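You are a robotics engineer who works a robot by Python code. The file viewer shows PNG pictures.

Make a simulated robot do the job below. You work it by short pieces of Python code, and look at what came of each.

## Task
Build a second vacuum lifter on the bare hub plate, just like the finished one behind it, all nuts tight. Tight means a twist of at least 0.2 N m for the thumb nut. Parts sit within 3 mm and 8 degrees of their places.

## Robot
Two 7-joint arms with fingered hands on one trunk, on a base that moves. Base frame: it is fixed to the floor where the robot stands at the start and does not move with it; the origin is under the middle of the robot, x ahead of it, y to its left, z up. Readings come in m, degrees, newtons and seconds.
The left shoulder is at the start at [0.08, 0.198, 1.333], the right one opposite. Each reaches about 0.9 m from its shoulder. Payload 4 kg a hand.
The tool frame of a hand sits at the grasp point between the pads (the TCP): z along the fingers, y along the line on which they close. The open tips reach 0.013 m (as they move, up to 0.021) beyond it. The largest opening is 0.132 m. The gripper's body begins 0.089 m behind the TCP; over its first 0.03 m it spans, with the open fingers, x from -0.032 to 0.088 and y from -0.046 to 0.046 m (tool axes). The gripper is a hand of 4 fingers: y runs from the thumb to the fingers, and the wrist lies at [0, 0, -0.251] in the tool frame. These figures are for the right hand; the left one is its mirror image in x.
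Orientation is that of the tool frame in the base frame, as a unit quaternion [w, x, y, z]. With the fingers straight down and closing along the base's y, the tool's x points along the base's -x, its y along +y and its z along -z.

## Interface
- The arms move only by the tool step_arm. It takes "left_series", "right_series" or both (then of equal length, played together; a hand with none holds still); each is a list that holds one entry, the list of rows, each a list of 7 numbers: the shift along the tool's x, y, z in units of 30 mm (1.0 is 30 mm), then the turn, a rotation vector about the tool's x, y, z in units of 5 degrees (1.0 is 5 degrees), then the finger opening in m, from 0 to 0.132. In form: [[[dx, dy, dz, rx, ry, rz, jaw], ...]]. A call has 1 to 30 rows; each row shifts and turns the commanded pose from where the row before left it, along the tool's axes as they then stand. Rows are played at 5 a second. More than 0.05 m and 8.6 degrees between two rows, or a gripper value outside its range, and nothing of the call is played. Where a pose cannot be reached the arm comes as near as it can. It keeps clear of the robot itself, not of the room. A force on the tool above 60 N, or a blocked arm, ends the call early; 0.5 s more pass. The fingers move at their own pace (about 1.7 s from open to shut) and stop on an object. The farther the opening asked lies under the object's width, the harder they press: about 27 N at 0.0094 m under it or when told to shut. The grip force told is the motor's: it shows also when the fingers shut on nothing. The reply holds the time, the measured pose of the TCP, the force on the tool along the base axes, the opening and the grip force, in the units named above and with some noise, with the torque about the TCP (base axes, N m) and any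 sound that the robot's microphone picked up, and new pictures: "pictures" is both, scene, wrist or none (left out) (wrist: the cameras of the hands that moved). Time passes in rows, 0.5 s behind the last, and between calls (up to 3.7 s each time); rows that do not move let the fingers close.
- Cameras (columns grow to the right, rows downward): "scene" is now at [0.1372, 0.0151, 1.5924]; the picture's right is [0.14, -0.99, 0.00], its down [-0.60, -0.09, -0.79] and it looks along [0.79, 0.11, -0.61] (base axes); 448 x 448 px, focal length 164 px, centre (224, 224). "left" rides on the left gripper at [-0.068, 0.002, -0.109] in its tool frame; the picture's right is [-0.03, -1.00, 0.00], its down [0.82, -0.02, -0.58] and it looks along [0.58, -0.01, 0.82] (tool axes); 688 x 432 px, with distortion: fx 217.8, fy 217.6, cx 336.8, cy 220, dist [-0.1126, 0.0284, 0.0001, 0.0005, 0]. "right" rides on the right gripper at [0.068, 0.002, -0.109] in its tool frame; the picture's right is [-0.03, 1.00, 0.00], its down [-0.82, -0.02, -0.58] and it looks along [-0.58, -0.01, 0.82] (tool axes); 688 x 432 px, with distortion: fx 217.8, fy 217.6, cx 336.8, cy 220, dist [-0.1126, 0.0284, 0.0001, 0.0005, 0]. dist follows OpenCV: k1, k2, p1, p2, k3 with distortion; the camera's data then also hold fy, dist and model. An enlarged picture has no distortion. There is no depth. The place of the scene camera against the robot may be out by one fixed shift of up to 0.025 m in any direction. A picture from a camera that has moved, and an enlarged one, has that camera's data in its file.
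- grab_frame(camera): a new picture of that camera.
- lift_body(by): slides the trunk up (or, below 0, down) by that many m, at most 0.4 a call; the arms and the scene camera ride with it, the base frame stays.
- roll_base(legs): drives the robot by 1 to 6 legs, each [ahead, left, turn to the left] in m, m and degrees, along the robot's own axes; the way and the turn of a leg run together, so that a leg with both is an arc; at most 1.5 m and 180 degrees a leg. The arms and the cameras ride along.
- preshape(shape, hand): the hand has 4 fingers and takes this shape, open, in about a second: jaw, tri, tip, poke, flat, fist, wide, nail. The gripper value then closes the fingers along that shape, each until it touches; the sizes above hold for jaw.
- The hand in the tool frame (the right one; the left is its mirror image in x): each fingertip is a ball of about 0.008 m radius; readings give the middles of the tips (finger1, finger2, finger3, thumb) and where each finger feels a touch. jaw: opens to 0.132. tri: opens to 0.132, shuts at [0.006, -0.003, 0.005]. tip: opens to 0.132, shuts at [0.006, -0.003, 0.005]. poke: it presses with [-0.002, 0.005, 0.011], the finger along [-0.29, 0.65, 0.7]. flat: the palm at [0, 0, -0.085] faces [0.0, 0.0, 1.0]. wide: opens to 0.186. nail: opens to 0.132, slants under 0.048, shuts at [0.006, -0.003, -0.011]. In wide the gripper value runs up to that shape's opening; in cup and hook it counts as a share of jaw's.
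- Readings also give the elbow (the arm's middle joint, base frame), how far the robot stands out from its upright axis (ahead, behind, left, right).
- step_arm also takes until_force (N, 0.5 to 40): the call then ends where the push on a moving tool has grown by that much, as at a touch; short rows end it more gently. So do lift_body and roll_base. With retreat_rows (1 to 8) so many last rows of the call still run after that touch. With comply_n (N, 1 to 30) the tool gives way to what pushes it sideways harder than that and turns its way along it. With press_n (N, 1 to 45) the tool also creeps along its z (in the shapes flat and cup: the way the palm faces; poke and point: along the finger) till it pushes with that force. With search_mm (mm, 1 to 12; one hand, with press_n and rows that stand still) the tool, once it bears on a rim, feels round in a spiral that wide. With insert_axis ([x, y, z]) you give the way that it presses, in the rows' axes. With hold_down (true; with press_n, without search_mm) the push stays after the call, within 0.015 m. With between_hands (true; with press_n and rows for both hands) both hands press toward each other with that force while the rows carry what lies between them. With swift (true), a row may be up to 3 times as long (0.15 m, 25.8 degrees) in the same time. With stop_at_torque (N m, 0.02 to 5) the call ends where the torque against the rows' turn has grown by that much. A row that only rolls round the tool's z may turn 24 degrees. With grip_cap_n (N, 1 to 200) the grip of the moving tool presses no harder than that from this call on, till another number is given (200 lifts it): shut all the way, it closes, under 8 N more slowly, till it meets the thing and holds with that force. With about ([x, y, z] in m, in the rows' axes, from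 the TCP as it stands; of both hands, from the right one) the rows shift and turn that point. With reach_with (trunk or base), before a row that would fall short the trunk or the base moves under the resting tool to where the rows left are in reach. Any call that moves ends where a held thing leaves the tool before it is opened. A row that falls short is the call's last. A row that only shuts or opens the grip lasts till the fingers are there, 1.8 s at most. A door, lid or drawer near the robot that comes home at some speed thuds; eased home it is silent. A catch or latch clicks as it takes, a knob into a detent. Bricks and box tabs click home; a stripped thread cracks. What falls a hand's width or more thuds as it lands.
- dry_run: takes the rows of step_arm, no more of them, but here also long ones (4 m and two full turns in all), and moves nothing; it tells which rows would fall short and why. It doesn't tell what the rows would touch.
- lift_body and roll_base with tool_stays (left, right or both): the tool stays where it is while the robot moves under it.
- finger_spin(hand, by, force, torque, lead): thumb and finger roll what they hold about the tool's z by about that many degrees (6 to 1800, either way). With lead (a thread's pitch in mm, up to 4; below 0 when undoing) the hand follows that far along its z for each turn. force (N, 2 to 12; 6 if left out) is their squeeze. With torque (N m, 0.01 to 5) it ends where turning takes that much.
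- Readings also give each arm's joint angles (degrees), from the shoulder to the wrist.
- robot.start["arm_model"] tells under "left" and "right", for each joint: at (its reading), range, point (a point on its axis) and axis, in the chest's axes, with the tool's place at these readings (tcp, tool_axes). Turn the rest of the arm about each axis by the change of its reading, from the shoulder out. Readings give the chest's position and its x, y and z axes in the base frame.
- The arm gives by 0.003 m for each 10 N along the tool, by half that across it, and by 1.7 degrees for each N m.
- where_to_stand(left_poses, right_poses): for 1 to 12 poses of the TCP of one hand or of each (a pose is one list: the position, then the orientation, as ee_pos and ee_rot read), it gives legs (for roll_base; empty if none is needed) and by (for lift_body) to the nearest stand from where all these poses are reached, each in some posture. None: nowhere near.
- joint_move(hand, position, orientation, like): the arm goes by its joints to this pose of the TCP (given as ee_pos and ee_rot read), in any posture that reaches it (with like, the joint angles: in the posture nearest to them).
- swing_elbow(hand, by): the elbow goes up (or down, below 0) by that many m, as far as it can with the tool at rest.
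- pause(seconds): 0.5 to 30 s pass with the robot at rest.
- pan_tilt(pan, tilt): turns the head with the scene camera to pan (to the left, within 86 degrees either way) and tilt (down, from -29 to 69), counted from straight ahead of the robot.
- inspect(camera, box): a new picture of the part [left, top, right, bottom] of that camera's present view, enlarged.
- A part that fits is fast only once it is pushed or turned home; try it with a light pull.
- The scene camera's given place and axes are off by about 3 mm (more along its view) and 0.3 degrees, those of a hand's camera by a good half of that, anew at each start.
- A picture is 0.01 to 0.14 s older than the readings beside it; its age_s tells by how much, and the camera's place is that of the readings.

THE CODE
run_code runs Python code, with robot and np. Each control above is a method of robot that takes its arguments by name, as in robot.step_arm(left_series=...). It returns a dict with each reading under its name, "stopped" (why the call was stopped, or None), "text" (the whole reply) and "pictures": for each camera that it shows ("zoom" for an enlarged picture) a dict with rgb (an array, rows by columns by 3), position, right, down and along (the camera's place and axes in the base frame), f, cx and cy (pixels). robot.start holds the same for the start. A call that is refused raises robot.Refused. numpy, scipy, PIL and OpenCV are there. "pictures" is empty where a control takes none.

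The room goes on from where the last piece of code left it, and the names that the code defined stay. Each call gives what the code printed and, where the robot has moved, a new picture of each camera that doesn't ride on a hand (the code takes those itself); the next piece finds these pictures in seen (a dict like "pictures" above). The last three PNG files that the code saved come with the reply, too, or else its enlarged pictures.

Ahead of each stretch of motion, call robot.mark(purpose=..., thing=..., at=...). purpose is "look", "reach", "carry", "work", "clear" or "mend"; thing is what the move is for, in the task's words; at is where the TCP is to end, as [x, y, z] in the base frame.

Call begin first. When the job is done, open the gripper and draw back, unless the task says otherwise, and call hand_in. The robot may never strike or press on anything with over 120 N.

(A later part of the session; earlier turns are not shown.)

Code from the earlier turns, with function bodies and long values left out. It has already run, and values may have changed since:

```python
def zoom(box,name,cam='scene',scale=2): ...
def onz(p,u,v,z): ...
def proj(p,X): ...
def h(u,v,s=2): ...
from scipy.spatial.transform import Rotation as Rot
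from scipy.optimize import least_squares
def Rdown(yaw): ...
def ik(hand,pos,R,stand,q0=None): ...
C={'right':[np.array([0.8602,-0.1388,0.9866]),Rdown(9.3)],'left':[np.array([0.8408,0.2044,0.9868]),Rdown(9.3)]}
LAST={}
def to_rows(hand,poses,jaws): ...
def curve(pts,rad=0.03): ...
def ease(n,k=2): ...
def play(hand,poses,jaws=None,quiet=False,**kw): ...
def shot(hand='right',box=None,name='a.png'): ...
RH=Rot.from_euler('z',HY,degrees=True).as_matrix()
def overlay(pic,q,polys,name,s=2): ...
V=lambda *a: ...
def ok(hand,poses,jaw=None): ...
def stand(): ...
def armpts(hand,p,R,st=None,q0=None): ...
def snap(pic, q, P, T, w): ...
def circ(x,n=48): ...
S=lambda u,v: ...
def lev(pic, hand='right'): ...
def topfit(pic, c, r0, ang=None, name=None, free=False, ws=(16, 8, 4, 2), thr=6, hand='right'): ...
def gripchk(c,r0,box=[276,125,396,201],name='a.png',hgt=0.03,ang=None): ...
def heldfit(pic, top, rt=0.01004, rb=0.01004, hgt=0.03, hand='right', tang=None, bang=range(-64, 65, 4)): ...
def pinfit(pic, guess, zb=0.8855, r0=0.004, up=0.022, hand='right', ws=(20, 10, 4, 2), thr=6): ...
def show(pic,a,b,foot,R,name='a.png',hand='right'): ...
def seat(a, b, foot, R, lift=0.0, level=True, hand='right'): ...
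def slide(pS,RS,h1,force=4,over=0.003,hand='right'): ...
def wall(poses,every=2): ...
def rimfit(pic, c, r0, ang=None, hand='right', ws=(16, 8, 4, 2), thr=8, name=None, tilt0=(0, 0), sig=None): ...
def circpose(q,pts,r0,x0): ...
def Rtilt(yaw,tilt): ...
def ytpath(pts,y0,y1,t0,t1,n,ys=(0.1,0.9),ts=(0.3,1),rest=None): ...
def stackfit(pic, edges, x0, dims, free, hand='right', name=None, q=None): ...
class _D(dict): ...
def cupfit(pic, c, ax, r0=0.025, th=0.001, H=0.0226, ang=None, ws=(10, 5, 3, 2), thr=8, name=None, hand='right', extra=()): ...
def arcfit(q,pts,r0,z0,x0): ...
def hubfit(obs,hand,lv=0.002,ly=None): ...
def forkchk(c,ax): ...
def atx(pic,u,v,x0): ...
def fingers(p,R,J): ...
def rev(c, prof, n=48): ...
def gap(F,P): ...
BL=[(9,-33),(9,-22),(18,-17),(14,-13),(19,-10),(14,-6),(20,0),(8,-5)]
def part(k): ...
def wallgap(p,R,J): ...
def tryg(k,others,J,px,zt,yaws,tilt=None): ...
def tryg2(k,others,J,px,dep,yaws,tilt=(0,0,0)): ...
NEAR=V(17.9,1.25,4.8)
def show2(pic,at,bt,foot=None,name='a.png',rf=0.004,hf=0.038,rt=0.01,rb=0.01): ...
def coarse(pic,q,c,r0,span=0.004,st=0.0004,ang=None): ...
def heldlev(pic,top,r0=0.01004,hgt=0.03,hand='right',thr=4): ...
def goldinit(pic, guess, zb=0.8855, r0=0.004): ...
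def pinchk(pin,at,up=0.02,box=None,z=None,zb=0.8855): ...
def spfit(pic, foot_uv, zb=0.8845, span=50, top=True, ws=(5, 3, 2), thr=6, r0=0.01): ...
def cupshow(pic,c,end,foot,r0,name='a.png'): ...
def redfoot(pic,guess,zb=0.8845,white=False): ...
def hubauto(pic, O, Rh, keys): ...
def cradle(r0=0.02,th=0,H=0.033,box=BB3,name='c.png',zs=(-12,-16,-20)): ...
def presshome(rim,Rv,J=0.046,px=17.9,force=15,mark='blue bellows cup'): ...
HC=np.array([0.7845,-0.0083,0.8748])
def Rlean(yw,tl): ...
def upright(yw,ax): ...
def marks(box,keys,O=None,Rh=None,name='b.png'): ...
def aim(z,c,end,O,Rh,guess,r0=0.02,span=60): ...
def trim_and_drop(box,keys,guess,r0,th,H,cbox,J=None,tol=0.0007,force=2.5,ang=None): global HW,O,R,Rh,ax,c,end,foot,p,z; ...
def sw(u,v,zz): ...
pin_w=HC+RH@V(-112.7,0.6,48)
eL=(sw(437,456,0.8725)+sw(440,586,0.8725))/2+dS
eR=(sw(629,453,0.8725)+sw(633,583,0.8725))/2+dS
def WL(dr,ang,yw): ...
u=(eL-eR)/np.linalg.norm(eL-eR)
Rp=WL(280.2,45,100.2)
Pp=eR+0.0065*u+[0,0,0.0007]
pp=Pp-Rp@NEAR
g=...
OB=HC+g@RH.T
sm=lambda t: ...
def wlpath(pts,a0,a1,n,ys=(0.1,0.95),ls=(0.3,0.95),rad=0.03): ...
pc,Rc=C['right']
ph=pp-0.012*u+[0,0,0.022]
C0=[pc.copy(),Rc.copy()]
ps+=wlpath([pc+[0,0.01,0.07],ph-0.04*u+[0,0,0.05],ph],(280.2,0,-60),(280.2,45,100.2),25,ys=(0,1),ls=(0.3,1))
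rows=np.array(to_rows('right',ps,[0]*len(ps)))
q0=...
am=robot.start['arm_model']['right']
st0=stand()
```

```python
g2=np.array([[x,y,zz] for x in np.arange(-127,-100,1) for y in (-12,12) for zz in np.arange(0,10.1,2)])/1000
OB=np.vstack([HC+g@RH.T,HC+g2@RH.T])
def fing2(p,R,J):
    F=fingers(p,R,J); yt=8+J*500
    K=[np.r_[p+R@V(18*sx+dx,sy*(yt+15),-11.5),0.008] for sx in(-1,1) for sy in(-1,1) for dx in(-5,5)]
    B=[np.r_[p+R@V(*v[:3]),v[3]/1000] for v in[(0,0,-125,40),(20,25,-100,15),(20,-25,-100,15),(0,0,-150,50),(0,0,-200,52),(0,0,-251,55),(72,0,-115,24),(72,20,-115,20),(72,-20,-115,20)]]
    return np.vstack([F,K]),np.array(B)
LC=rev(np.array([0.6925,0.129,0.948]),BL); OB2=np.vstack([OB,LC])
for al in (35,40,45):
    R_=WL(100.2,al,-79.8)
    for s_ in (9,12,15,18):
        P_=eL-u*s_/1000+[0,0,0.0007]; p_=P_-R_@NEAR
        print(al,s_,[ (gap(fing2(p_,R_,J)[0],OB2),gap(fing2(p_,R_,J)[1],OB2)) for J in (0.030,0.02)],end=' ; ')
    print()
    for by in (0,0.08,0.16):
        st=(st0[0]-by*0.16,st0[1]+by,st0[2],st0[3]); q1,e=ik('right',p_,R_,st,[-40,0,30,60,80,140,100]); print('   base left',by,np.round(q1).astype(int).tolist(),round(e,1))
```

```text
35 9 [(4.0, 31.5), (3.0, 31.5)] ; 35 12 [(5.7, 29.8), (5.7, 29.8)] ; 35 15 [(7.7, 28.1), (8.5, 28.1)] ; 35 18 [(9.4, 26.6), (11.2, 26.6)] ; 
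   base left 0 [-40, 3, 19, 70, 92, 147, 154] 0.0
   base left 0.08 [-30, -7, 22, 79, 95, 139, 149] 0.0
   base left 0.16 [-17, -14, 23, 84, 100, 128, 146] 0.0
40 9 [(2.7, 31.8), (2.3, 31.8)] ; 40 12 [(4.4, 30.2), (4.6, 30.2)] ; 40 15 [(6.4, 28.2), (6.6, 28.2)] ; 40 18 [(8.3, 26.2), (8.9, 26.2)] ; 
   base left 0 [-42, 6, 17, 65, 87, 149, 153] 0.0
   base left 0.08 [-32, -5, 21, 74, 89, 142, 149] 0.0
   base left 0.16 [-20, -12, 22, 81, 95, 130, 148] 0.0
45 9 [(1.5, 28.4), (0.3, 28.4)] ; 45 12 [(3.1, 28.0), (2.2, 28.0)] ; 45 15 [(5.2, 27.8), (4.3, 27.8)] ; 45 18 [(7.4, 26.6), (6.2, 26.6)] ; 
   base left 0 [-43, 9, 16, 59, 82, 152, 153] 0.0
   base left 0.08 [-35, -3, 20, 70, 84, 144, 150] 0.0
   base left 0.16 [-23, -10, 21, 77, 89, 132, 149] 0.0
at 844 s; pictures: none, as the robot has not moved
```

```python
AL=42; Rp=WL(100.2,AL,-79.8); Pp=eL-0.016*u+[0,0,0.0007]; pp=Pp-Rp@NEAR
pc,Rc=C['right']; off=V(0.7,1.7,2.0)
ph=pp-0.008*u+[0,0,0.024]-off
ps=[(pc+[0,0,0.008],Rc),(pc+[0,0,0.028],Rc)]
C0=[pc.copy(),Rc.copy()]; C['right']=[ps[-1][0],Rc]
ps+=wlpath([pc+[0,0.02,0.07],ph-0.05*u+[0,0,0.055],ph],(100.2,0,-60),(100.2,AL,-79.8),15,ys=(0.1,0.8),ls=(0.1,0.85))
C['right']=C0
rows=np.array(to_rows('right',ps,[0]*len(ps))); print(np.linalg.norm(rows[:,3:6],axis=1).max()*5,np.linalg.norm(rows[:,:3],axis=1).max()*30)
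print(ok('right',ps+[(pp-off,Rp)]))
for p_,R_ in ps[6:]: a_,b_=fing2(p_+off,R_,0.04); print(p_.round(3),gap(a_,OB2),gap(b_,OB2))
q0=LAST['r']['right_joint angles']
for p_,R_ in ps[::3]+[(pp,Rp)]: q0,e,P=armpts('right',p_,R_,q0=q0); print(np.round(q0),round(e,3))
print(P.round(3))
```

```text
5.9451308739780355 24.384656075246138
True
[ 0.725 -0.322  0.971] 197.0 197.7
[ 0.72  -0.298  0.97 ] 178.0 168.0
[ 0.716 -0.275  0.969] 159.6 139.3
[ 0.711 -0.251  0.969] 141.9 112.3
[ 0.706 -0.227  0.968] 124.7 89.8
[ 0.702 -0.203  0.967] 103.5 74.0
[ 0.697 -0.18   0.961] 81.9 61.8
[ 0.693 -0.16   0.947] 60.0 51.7
[ 0.691 -0.144  0.929] 39.6 48.1
[ 0.689 -0.133  0.917] 28.1 45.7
[ 0.688 -0.128  0.911] 23.7 42.1
[ 27.  -8.  23.  90. 130. 134.  82.] 0.0
[ 25. -12.  32.  91. 122. 145.  76.] 0.0
[  8. -18.  34.  98. 109. 149.  92.] 0.0
[-17. -17.  34.  94.  87. 154. 112.] 0.0
[-35. -13.  43.  70.  69. 164. 126.] 0.0
[-41.   0.  27.  64.  76. 158. 142.] 0.0
[-43.   7.  18.  62.  85. 150. 154.] 0.0
[[ 0.394 -0.288  1.534]
 [ 0.394 -0.288  1.434]
 [ 0.406 -0.272  1.267]
 [ 0.47  -0.191  1.13 ]
 [ 0.529 -0.116  1.088]
 [ 0.657  0.047  1.075]
 [ 0.665  0.001  1.023]]
at 844 s; pictures: scene
```

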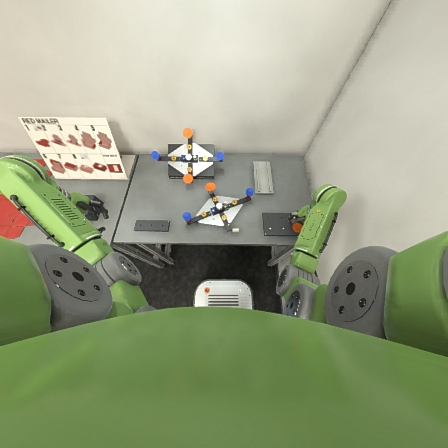

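```python
robot.mark(purpose='mend',thing='white spacer that lies beside the front arm',at=[float(x) for x in pp])
js=[0.055]*4+[0.030]*(len(ps)-4)
r=play('right',ps+[ps[-1]],js+[0.030])
y=shot('right',None,'b.png')
z=shot('right',[266,95,406,215],'a.png')
```

```text
t=848.4 right pos [ 0.6903 -0.1253  0.9117] d(mm) [2.7 2.5 1. ] yaw -79.94 drot [-0.16 -0.41 -0.14] F [0.5, 0.7, 0.2] T [-0.01, 0.01, 0.01] open 0.03 grip 0.0 stopped None
    right_fingertips: [[0.0177, 0.0229, 0.0049], [-0.0173, 0.0225, 0.0056], [-0.018, -0.0227, 0.0049], [0.0185, -0.0225, 0.0052]]
    right_joint angles: [-41.7, 2.0, 25.4, 62.9, 77.3, 157.1, 144.8]
    right joints allow a turn about the tool's z of: [30.0, -350.0]
    chest position: [0.2845, -0.1031, 1.4332]
    stops so far: 1
at 848 s; pictures: scene, b.png, a.png
```

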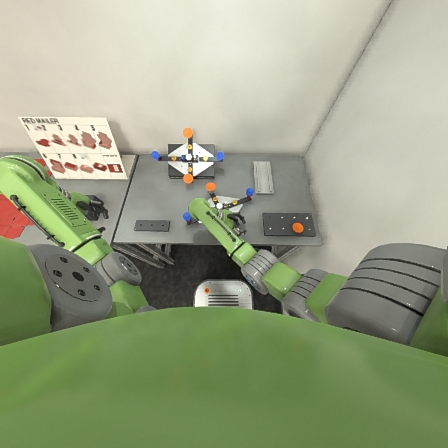

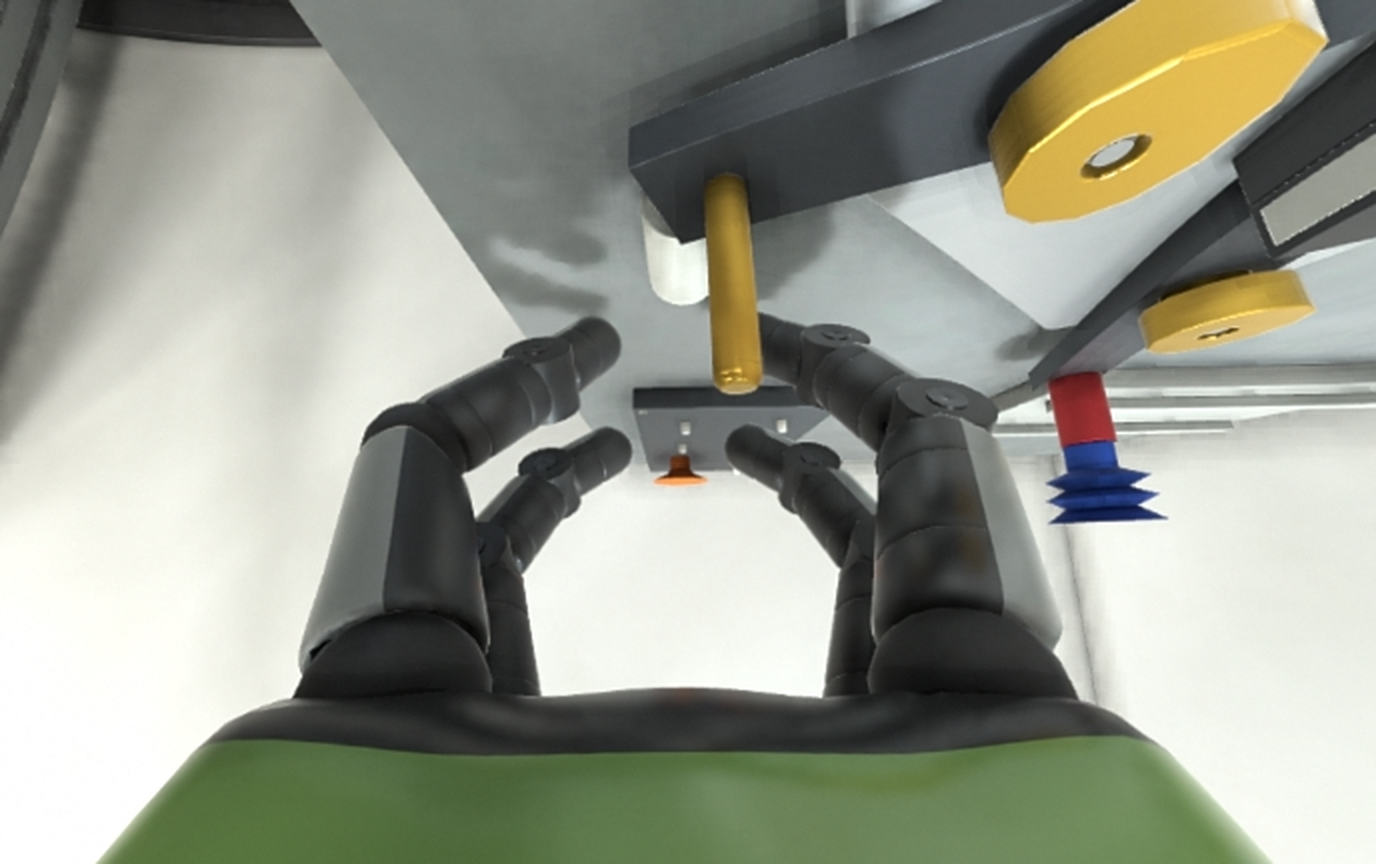

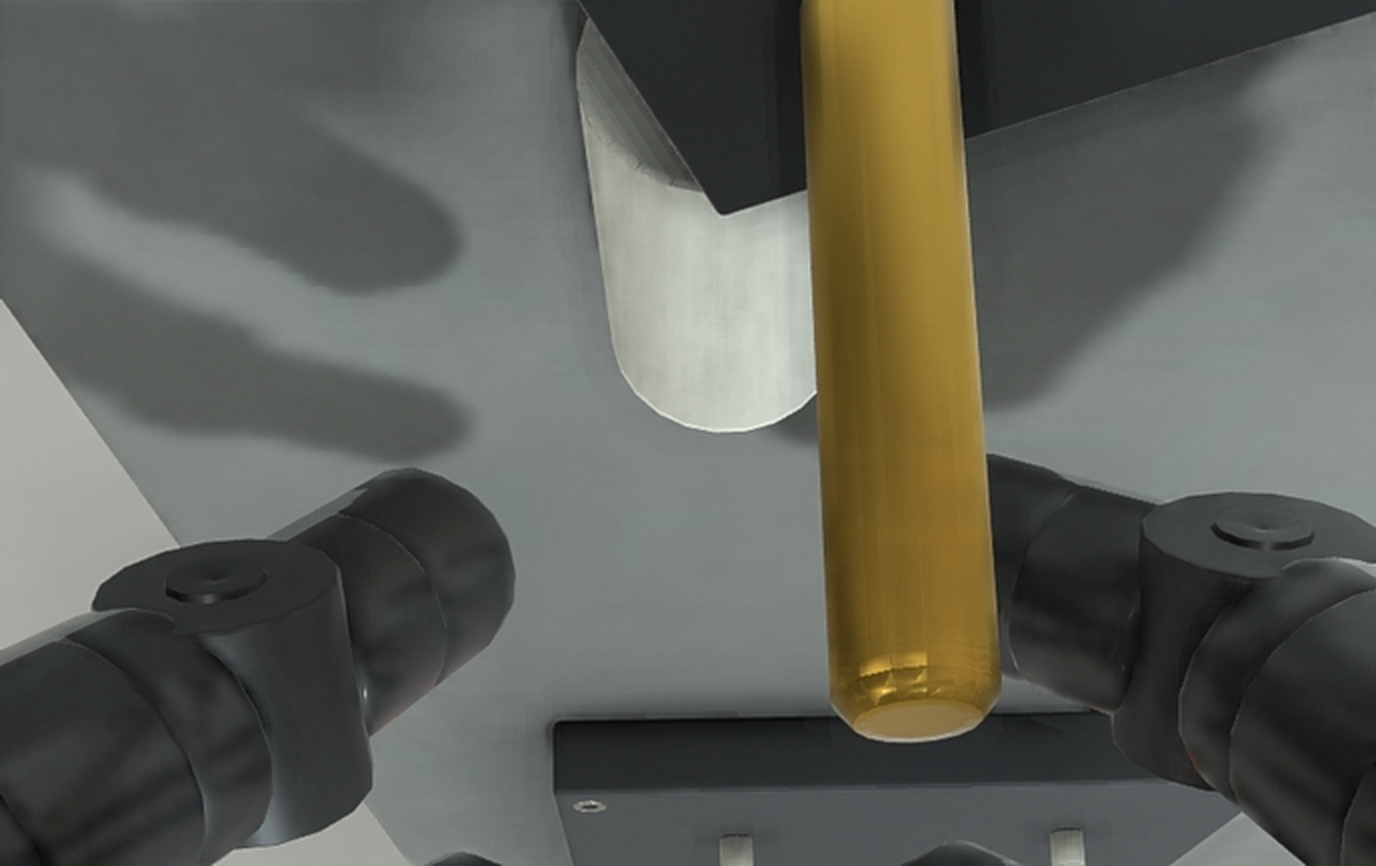

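```python
z=shot('right',[291,70,411,200],'a.png'); q,p,R=lev(z)
def spmodel(x):
    c_=x[:3]; a=np.array([np.cos(x[3]),np.sin(x[3]),0]); b=np.array([-a[1],a[0],0]); up=np.array([0,0,1.])
    an=np.radians(np.arange(-30,81,4)); cr=c_-0.015*a
    P=[cr+0.01*(np.outer(np.sin(an),b)+np.outer(np.cos(an),up))]; T=[np.outer(np.cos(an),b)-np.outer(np.sin(an),up)]
    dv=q['position']-c_; dv-=a*(dv@a); L=np.linalg.norm(dv); a0=np.arctan2(dv@b,dv@up); sp=np.arccos(0.01/L); aa=a0+sp
    ss=np.linspace(-0.013,0.012,20); P.append(c_+np.outer(ss,a)+0.01*(np.sin(aa)*b+np.cos(aa)*up)); T.append(np.tile(a,(20,1)))
    an=np.radians(np.arange(20,71,5)); cl=c_+0.015*a
    P.append(cl+0.01*(np.outer(np.sin(an),b)+np.outer(np.cos(an),up))); T.append(np.outer(np.cos(an),b)-np.outer(np.sin(an),up))
    return np.vstack(P),np.vstack(T)
x0=np.r_[(eL+eR)/2-p,np.radians(100.2)]
P,T=spmodel(x0)
overlay(z,q,[([pt],(255,0,0)) for pt in P[::3]]+[(circ(np.r_[pin_w-p-[0,0,dz],0.004]),(0,255,0)) for dz in(0,0.038)],'a.png')
```

```text
at 848 s; pictures: a.png
```

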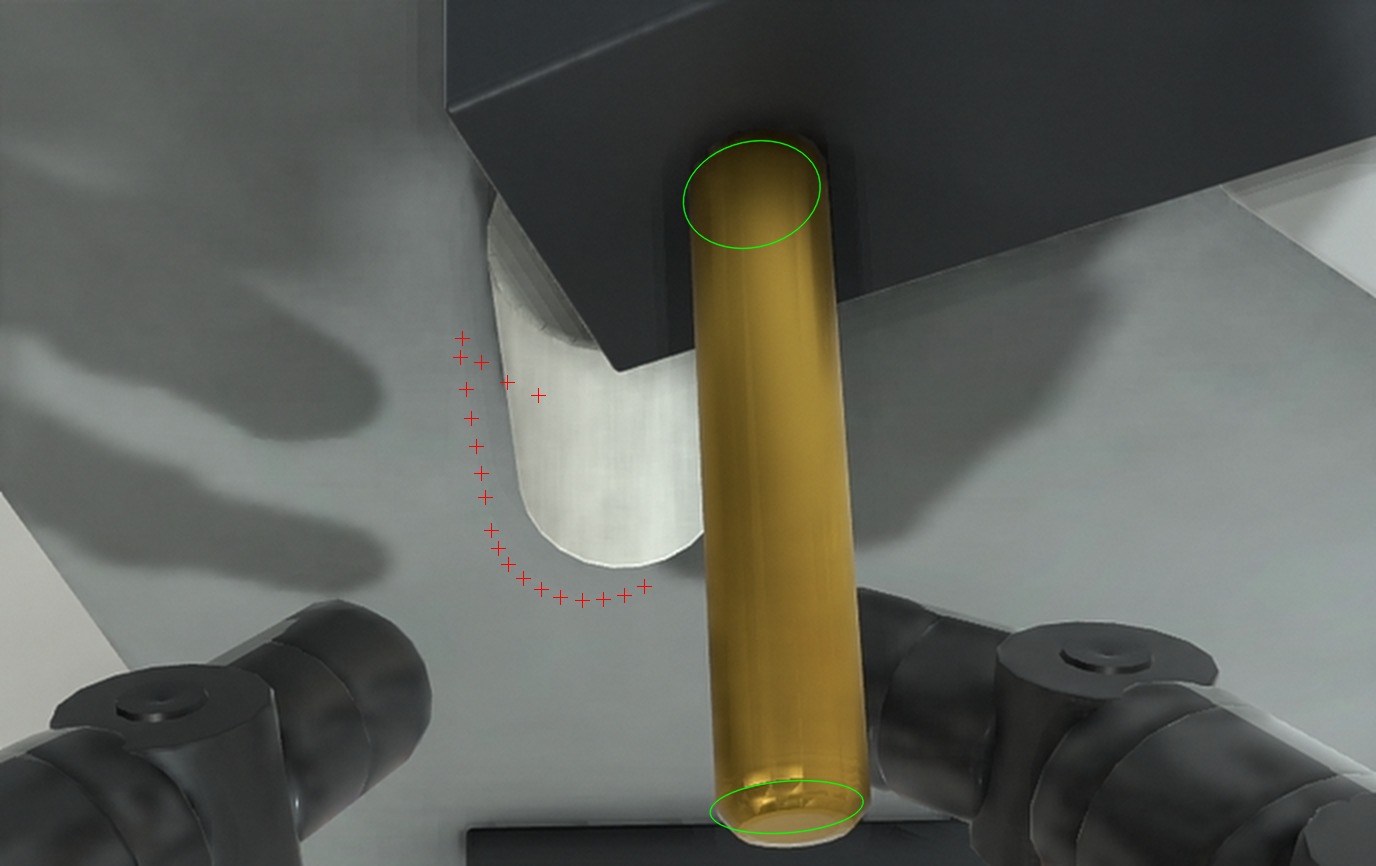

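```python
def spfitly(z,x,fixz=None,ws=(12,6,3,2)):
    for w in ws:
        P,T=spmodel(x); e=snap(z,q,P,T,w)
        f=lambda x:np.r_[((proj(q,spmodel(x)[0])-e[0])*e[1]).sum(1)[e[2]>5],[] if fixz is None else [(x[2]-fixz)*1e5]]
        s_=least_squares(f,x,x_scale=[.001]*3+[.01],loss='cauchy',f_scale=max(0.5,w/4)); x=s_.x
    print('centre',(x[:3]+p).round(4),'heading',np.degrees(x[3]).round(1),'med',np.median(np.abs(s_.fun)).round(2),'rms',np.sqrt(np.mean(s_.fun**2)).round(2)); return x
xa=spfitly(z,x0+[0.0036,0.001,-0.0038,0])
for zz in (0.8725,0.871,0.8695,0.868):
    dz=zz-p[2]-xa[2]; d_=xa[:3]-q['position']; xb=spfitly(z,np.r_[xa[:3]+d_*dz/d_[2],xa[3]],fixz=zz-p[2],ws=(6,3,2))
P,T=spmodel(xa); overlay(z,q,[([pt],(255,0,0)) for pt in P[::3]],'a.png')
# the arm's end
for nm,uv in (('left corner',(449,109)),('right corner',(620,372))):
    w_=onz(q,*h(*uv),0.8848-p[2])+p; print(nm,w_.round(4),(RH.T@(w_-HC)*1000).round(1))
s=zoom([220,215,246,241],'b.png','scene')
```

```text
centre [ 0.6886 -0.1031  0.8712] heading 100.4 med 0.22 rms 0.5
centre [ 0.6884 -0.1009  0.8725] heading 100.3 med 0.22 rms 0.36
centre [ 0.6887 -0.1035  0.871 ] heading 100.3 med 0.22 rms 0.47
centre [ 0.689  -0.106   0.8695] heading 100.4 med 0.21 rms 0.71
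centre [ 0.6893 -0.1086  0.868 ] heading 100.7 med 0.24 rms 0.55
left corner [ 0.6721 -0.0661  0.8848] [-125.6   13.5   10. ]
right corner [ 0.6851 -0.086   0.8848] [-125.8  -10.3   10. ]
at 848 s; pictures: a.png, b.png
```

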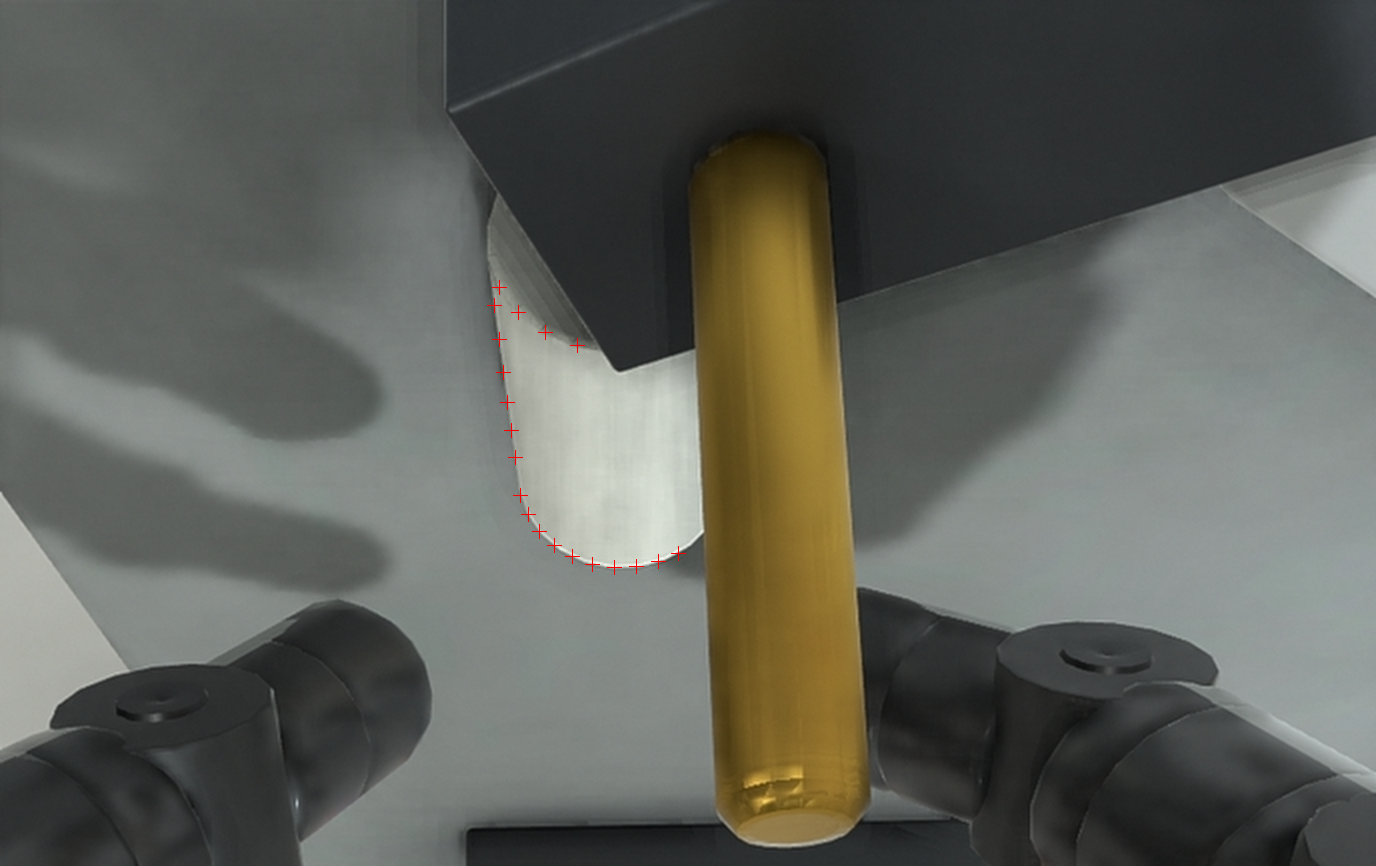

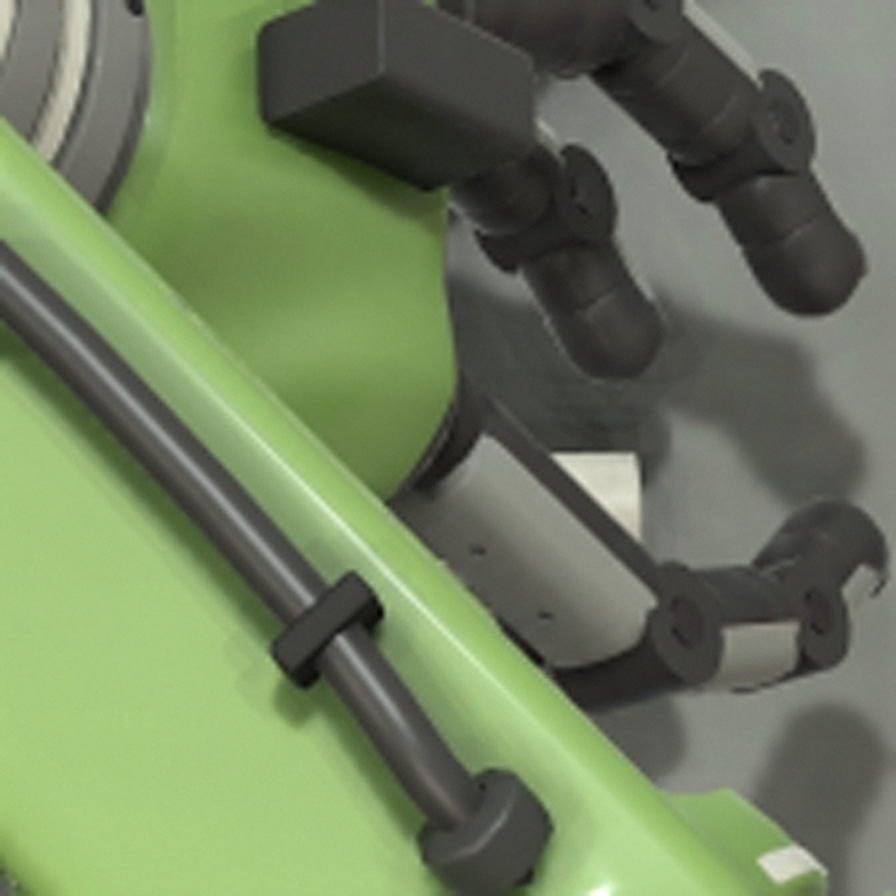

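```python
cs=np.array([0.6888,-0.1048,0.8702]); tgt=cs-0.0012*u+[0,0,0.0012]
d=tgt-(p+R@NEAR); print(d*1000)
pc,Rc=C['right']; p1=pc+d
F,B=fing2(p+d,R,0.03); print(gap(F,OB2+[0.0004,0.001,0]),gap(B,OB2))
z0p=(z,q,p,R)
ps=[(pc+d*np.array([a,a,b]),Rc) for a,b in[(0.15,0.15),(0.4,0.35),(0.65,0.55),(0.85,0.75),(1,0.9),(1,1),(1,1)]]
r=play('right',ps,0.030,until_force=3)
z=shot('right',[281,110,401,210],'a.png'); q,p,R=lev(z)
P,T=spmodel(np.r_[cs-p,np.radians(100.3)]); overlay(z,q,[([pt],(255,0,0)) for pt in P[::3]]+[([R@NEAR],(0,255,0))],'a.png')
```

```text
[  0.6646   8.9204 -24.7507]
4.1 27.0
t=850.7 right pos [ 0.6908 -0.1172  0.8886] d(mm) [2.6 1.6 2.6] yaw -79.86 drot [-0.34 -0.4  -0.06] F [0.3, -0.2, -1.0] T [0.02, -0.04, -0.05] open 0.03 grip 0.1 stopped None
    right_fingertips: [[0.0177, 0.0229, 0.0049], [-0.0173, 0.0225, 0.0056], [-0.018, -0.0227, 0.0049], [0.0185, -0.0225, 0.0052]]
    right_joint angles: [-42.5, 7.9, 16.6, 62.1, 84.4, 150.3, 153.6]
    right joints allow a turn about the tool's z of: [20.0, -350.0]
    chest position: [0.2845, -0.103, 1.4331]
    stops so far: 1
at 851 s; pictures: scene, a.png
```

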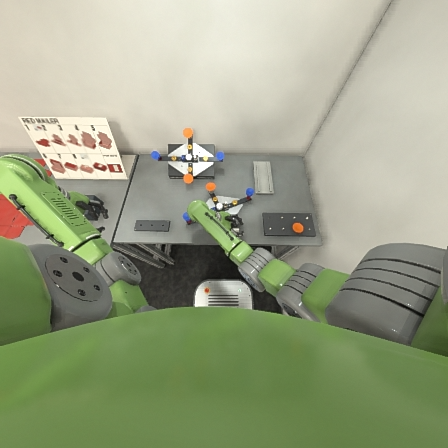

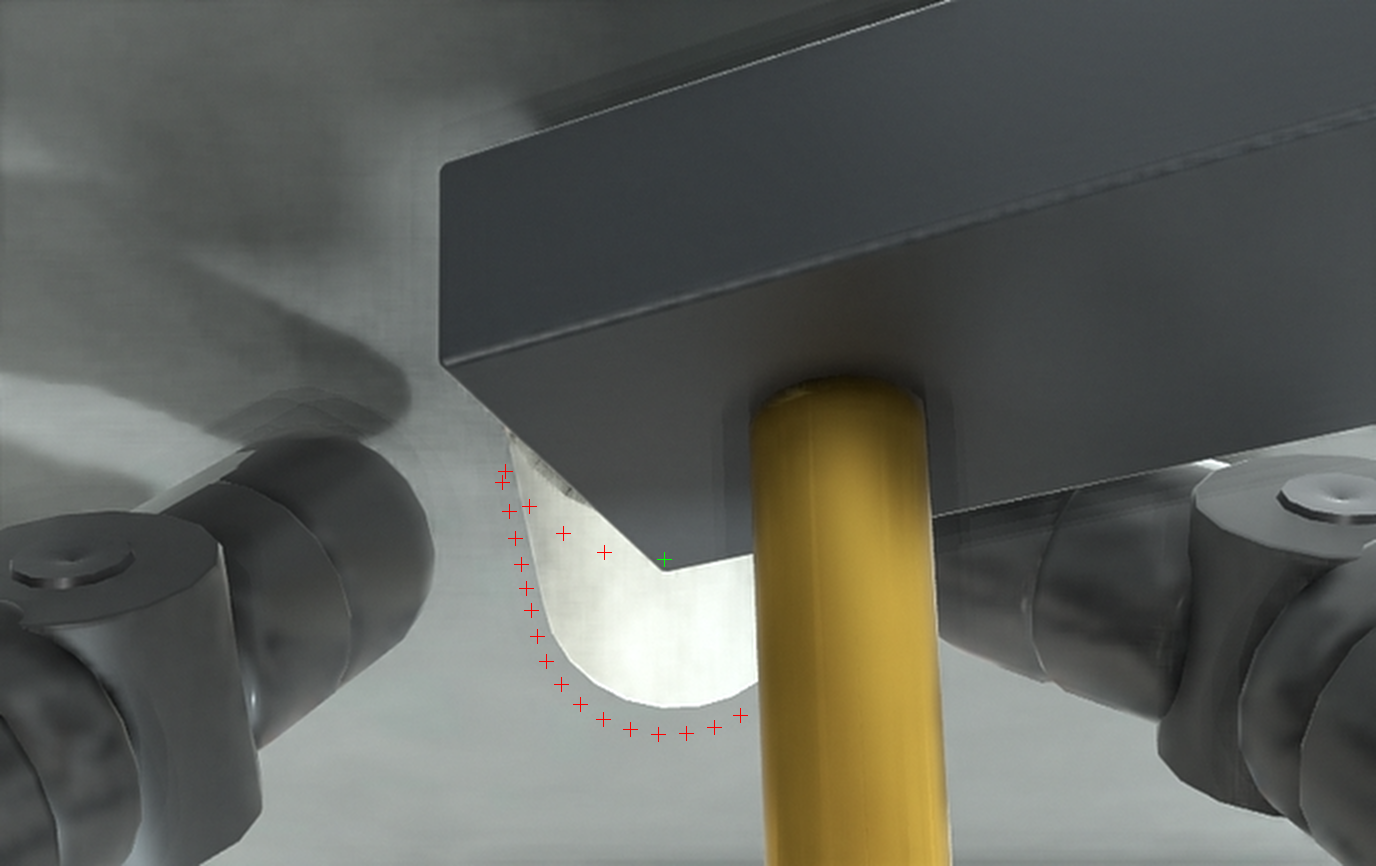

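```python
def spmodel(x,near=True):
    c_=x[:3]; a=np.array([np.cos(x[3]),np.sin(x[3]),0]); b=np.array([-a[1],a[0],0]); up=np.array([0,0,1.])
    an=np.radians(np.arange(-30,75,4)); cr=c_-0.015*a
    P=[cr+0.01*(np.outer(np.sin(an),b)+np.outer(np.cos(an),up))]; T=[np.outer(np.cos(an),b)-np.outer(np.sin(an),up)]
    dv=q['position']-c_; dv-=a*(dv@a); L=np.linalg.norm(dv); a0=np.arctan2(dv@b,dv@up); sp=np.arccos(0.01/L); aa=a0+sp
    ss=np.linspace(-0.013,0.011,20); P.append(c_+np.outer(ss,a)+0.01*(np.sin(aa)*b+np.cos(aa)*up)); T.append(np.tile(a,(20,1)))
    an=np.radians(np.arange(38,60,4)); cl=c_+0.015*a
    P.append(cl+0.01*(np.outer(np.sin(an),b)+np.outer(np.cos(an),up))); T.append(np.outer(np.cos(an),b)-np.outer(np.sin(an),up))
    return np.vstack(P),np.vstack(T)
# camera shift between the views from the bar's corners (top-left, top-right, bottom-left)
z0_,q0_,p0_,R0_=z0p
def corner_fit(q_,uvs):
    X=np.array([[-126,12,10],[-126,-12,10],[-126,12,0]])/1000@RH.T
    f=lambda o:np.concatenate([proj(q_,o+X[i])[0]-h(*uv) for i,uv in enumerate(uvs)])
    return least_squares(f,HC-p,x_scale=.001)
yb=None
s1=corner_fit(q,[(440,363),(666,573),(440,163)]); print('hub origin now',s1.x+p,np.abs(s1.fun).max())
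xa=spfitly(z,np.r_[cs-p+[0.0007,0,-0.002],np.radians(100.3)],ws=(8,4,2))
for zz in (0.870,0.869,0.868,0.867):
    dz=zz-p[2]-xa[2]; d_=xa[:3]-q['position']; xb=spfitly(z,np.r_[xa[:3]+d_*dz/d_[2],xa[3]],fixz=zz-p[2],ws=(4,2)); print('   rel pinch (u, lateral, up)',np.array([(xb[:3]-R@NEAR)@u,(xb[:3]-R@NEAR)@np.array([u[1],-u[0],0]),(xb[:3]-R@NEAR)[2]])*1000)
for nm,uv in (('left corner',(440,363)),('right corner',(666,573))):
    for zb in (0.8848,0.8835): w_=onz(q,*h(*uv),zb-p[2])+p; print(nm,w_.round(4),(RH.T@(w_-HC)*1000).round(1))
```

```text
hub origin now [ 0.7844 -0.0083  0.872 ] 1.2440183313071884
centre [ 0.6886 -0.0987  0.8703] heading 99.9 med 0.35 rms 0.55
centre [ 0.6887 -0.0995  0.87  ] heading 99.8 med 0.31 rms 0.54
   rel pinch (u, lateral, up) [ 6.6238  0.9969 -2.6993]
centre [ 0.689  -0.1023  0.869 ] heading 100.2 med 0.16 rms 0.84
   rel pinch (u, lateral, up) [ 3.8111  0.7911 -3.6995]
centre [ 0.6893 -0.105   0.868 ] heading 100.2 med 0.15 rms 0.3
   rel pinch (u, lateral, up) [ 1.1392  0.6385 -4.6991]
centre [ 0.69   -0.1072  0.867 ] heading 98.4 med 0.35 rms 1.07
   rel pinch (u, lateral, up) [-1.2144  0.8848 -5.6991]
left corner [ 0.6724 -0.0626  0.8848] [-123.5   16.3   10. ]
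left corner [ 0.6724 -0.0648  0.8835] [-124.7   14.4    8.7]
right corner [ 0.6847 -0.0817  0.8848] [-123.7   -6.4   10. ]
right corner [ 0.6852 -0.0846  0.8835] [-124.9   -9.1    8.7]
at 851 s; pictures: none, as the robot has not moved
```

```python
pc,Rc=C['right']; lat=np.array([u[1],-u[0],0]); d=0.0004*lat+[0,0,-0.0038]
r=play('right',[(pc+d*a,Rc) for a in(0.5,1,1)],0.030,until_force=3)
z=shot('right',[281,110,401,210],'a.png'); q,p,R=lev(z)
xa=spfitly(z,np.r_[R@NEAR+0.0011*u+[0,0,-0.0009],np.radians(100.2)],ws=(8,4,2))
d_=xa[:3]-q['position']; k=(0.0011-(xa[:3]-R@NEAR)@u)/(d_@u); e_=xa[:3]+k*d_-R@NEAR; print('rel pinch',np.array([e_@u,e_@lat,e_[2]])*1000)
P,T=spmodel(xa); overlay(z,q,[([pt],(255,0,0)) for pt in P[::3]]+[([R@NEAR],(0,255,0))],'a.png')
```

```text
t=851.9 right pos [ 0.6908 -0.1165  0.8854] d(mm) [2.2 2.3 3.2] yaw -79.86 drot [-0.34 -0.4  -0.06] F [0.9, -0.9, 0.6] T [0.0, 0.01, -0.01] open 0.03 grip 0.1 stopped stopped in row 3 (right hand): the force on the tool changed by as much as was asked; the commanded pose now lies on the row's line, as far along as the tool got
    right_fingertips: [[0.0177, 0.0229, 0.0049], [-0.0173, 0.0225, 0.0056], [-0.018, -0.0227, 0.0049], [0.0185, -0.0225, 0.0052]]
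    right_touch: [-, -, -, [0.0232, -0.0258, 0.0141]]
    right_joint angles: [-42.4, 8.6, 15.7, 62.0, 85.4, 149.2, 154.6]
    right joints allow a turn about the tool's z of: [20.0, -350.0]
    chest position: [0.2846, -0.1031, 1.4331]
    stops so far: 1
    stopped in row 3 (right hand): the force on the tool changed by as much as was asked; the commanded pose now lies on the row's line, as far along as the tool got
centre [ 0.6889 -0.1035  0.8699] heading 100.3 med 0.06 rms 0.46
rel pinch [ 1.1    -0.7472 -1.8771]
at 852 s; pictures: scene, a.png
```

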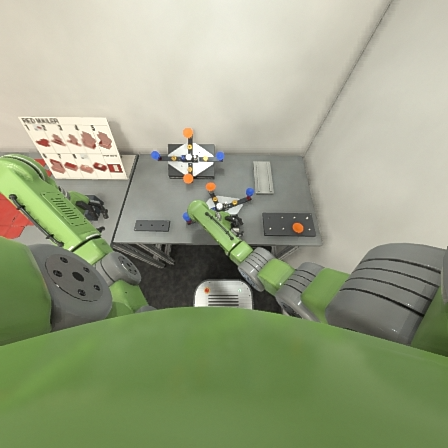

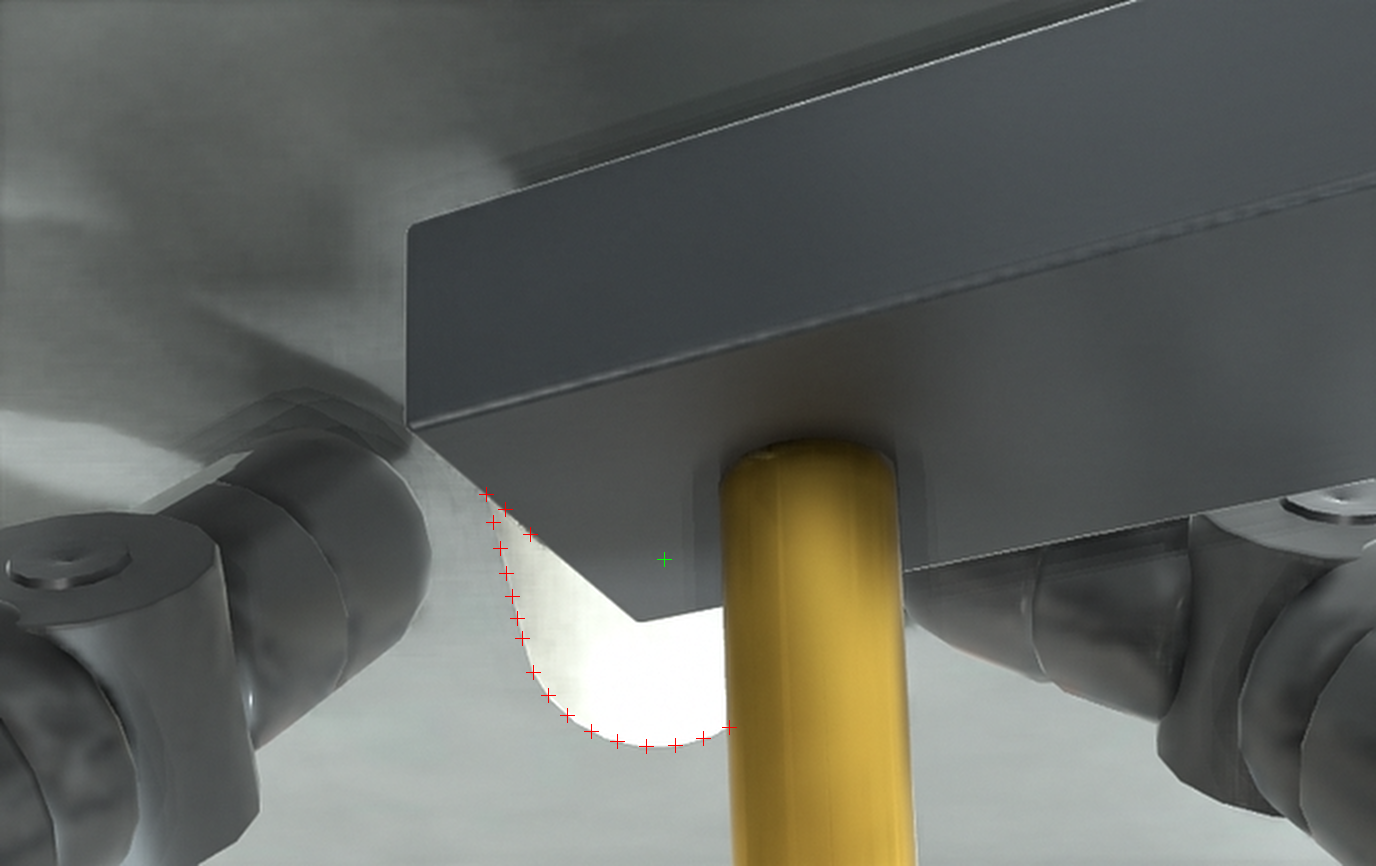

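```python
pc,Rc=C['right']; p1=pc-0.0003*lat+[0,0,0.0004]
r=play('right',[(p1,Rc)]*4,[0.024,0.019,0.010,0.010],grip_cap_n=10)
z=shot('right',[281,110,401,210],'a.png'); q,p,R=lev(z)
xa=spfitly(z,np.r_[R@NEAR+0.002*u+[0,0,-0.0015],np.radians(100.2)],ws=(8,4,2)); e_=xa[:3]-R@NEAR; print('rel pinch',np.array([e_@u,e_@lat,e_[2]])*1000)
P,T=spmodel(xa); overlay(z,q,[([pt],(255,0,0)) for pt in P[::3]]+[([R@NEAR],(0,255,0))],'a.png')
```

```text
t=853.6 right pos [ 0.6906 -0.1164  0.8889] d(mm) [2.3 2.4 6.3] yaw -79.86 drot [-0.34 -0.4  -0.06] F [-0.5, -0.4, -0.1] T [-0.02, -0.02, 0.01] open 0.0179 grip 10.6 stopped None
    right_mean force: [-0.11, 0.07, -0.19]
    right_fingertips: [[0.0175, 0.0127, 0.0044], [-0.0175, 0.0058, 0.0008], [-0.0178, -0.0062, 0.0006], [0.0182, -0.0167, 0.0037]]
    right_touch: [[0.0178, 0.0069, 0.0037], -, -, [0.0182, -0.0107, 0.0047]]
    right_joint angles: [-42.4, 8.1, 16.4, 62.1, 84.6, 150.1, 153.8]
    right joints allow a turn about the tool's z of: [20.0, -350.0]
    chest position: [0.2846, -0.1031, 1.4331]
    stops so far: 1
centre [ 0.6894 -0.1121  0.8678] heading 98.3 med 0.35 rms 0.68
rel pinch [-6.222  -1.7628 -6.0783]
at 854 s; pictures: scene, a.png
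```

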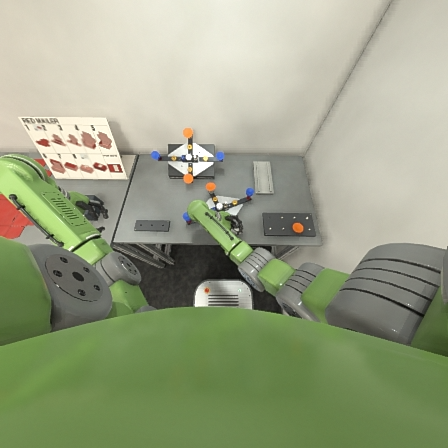

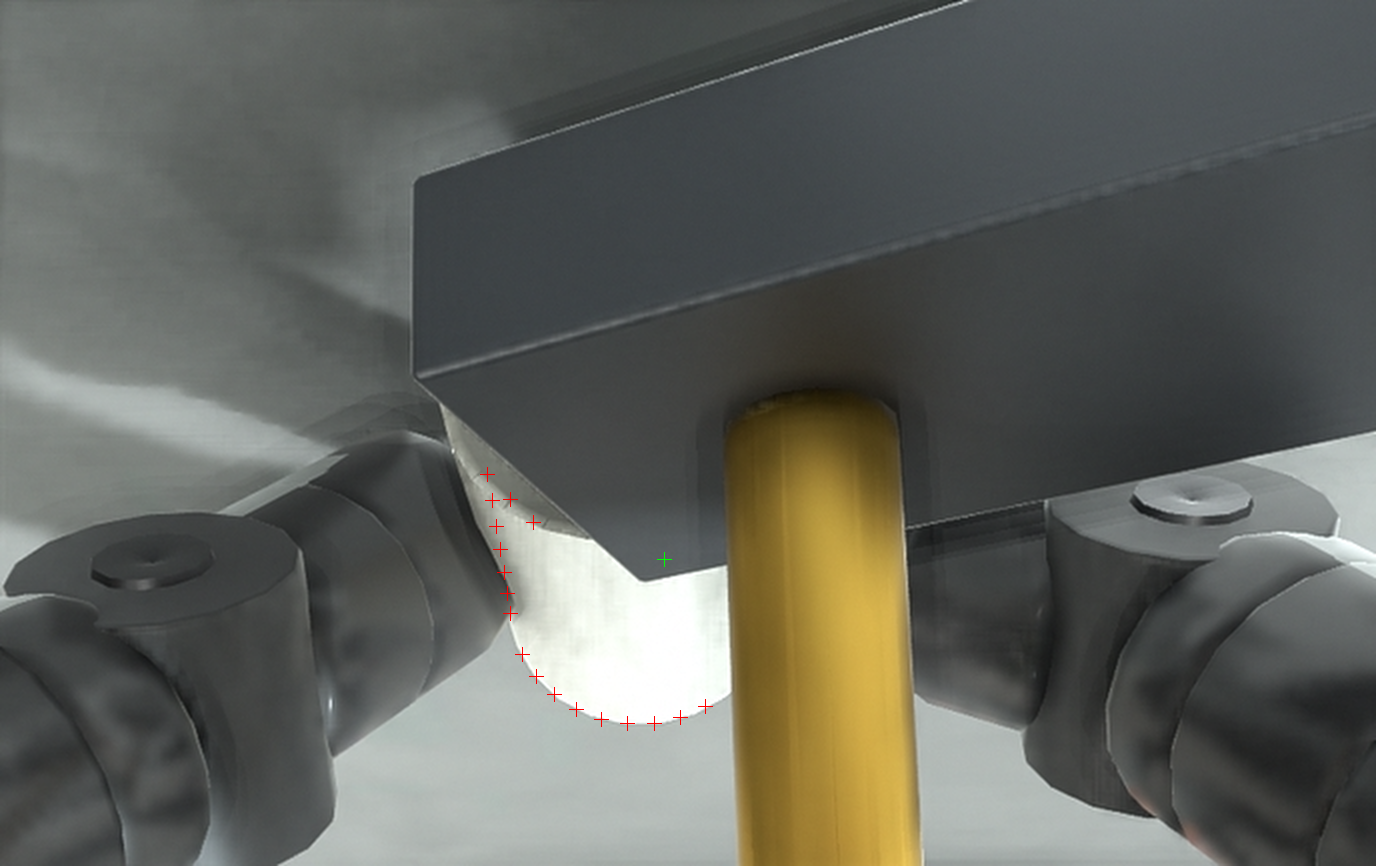

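```python
z=shot('right',[305,135,365,195],'a.png'); q,p,R=lev(z)
def arcs(x,A1=(-35,70),A2=(18,85)):
    c_=x[:3]; a=np.array([np.cos(x[3])*np.cos(x[4]),np.sin(x[3])*np.cos(x[4]),np.sin(x[4])]); b=np.array([-np.sin(x[3]),np.cos(x[3]),0]); up=np.cross(a,b); P=[];T=[]
    for s_,A in((-0.015,A1),(0.015,A2)):
        an=np.radians(np.arange(A[0],A[1],3)); P.append(c_+s_*a+0.01*(np.outer(np.sin(an),b)+np.outer(np.cos(an),up))); T.append(np.outer(np.cos(an),b)-np.outer(np.sin(an),up))
    return np.vstack(P),np.vstack(T)
x=np.r_[R@NEAR+0.001*u-0.0018*lat+[0,0,-0.0035],np.radians(100.2),0]
for w in (14,8,4,2):
    P,T=arcs(x); e=snap(z,q,P,T,w)
    s_=least_squares(lambda x:np.r_[((proj(q,arcs(x)[0])-e[0])*e[1]).sum(1)[e[2]>3],x[4]/0.05,((x[:3]-R@NEAR)@u-0.002)/0.003],x,x_scale=[.001]*3+[.01]*2,loss='cauchy',f_scale=max(0.5,w/4)); x=s_.x
e_=x[:3]-R@NEAR; print('rel pinch',np.array([e_@u,e_@lat,e_[2]])*1000,np.degrees(x[3:]),np.median(np.abs(s_.fun)))
overlay(z,q,[([pt],(255,0,0)) for pt in arcs(x)[0][::3]]+[([R@NEAR],(0,255,0))],'a.png')
```

```text
rel pinch [ 1.8051 -2.1829 -3.3486] [102.1332  -0.8123] 0.23502363038252794
at 854 s; pictures: a.png
```

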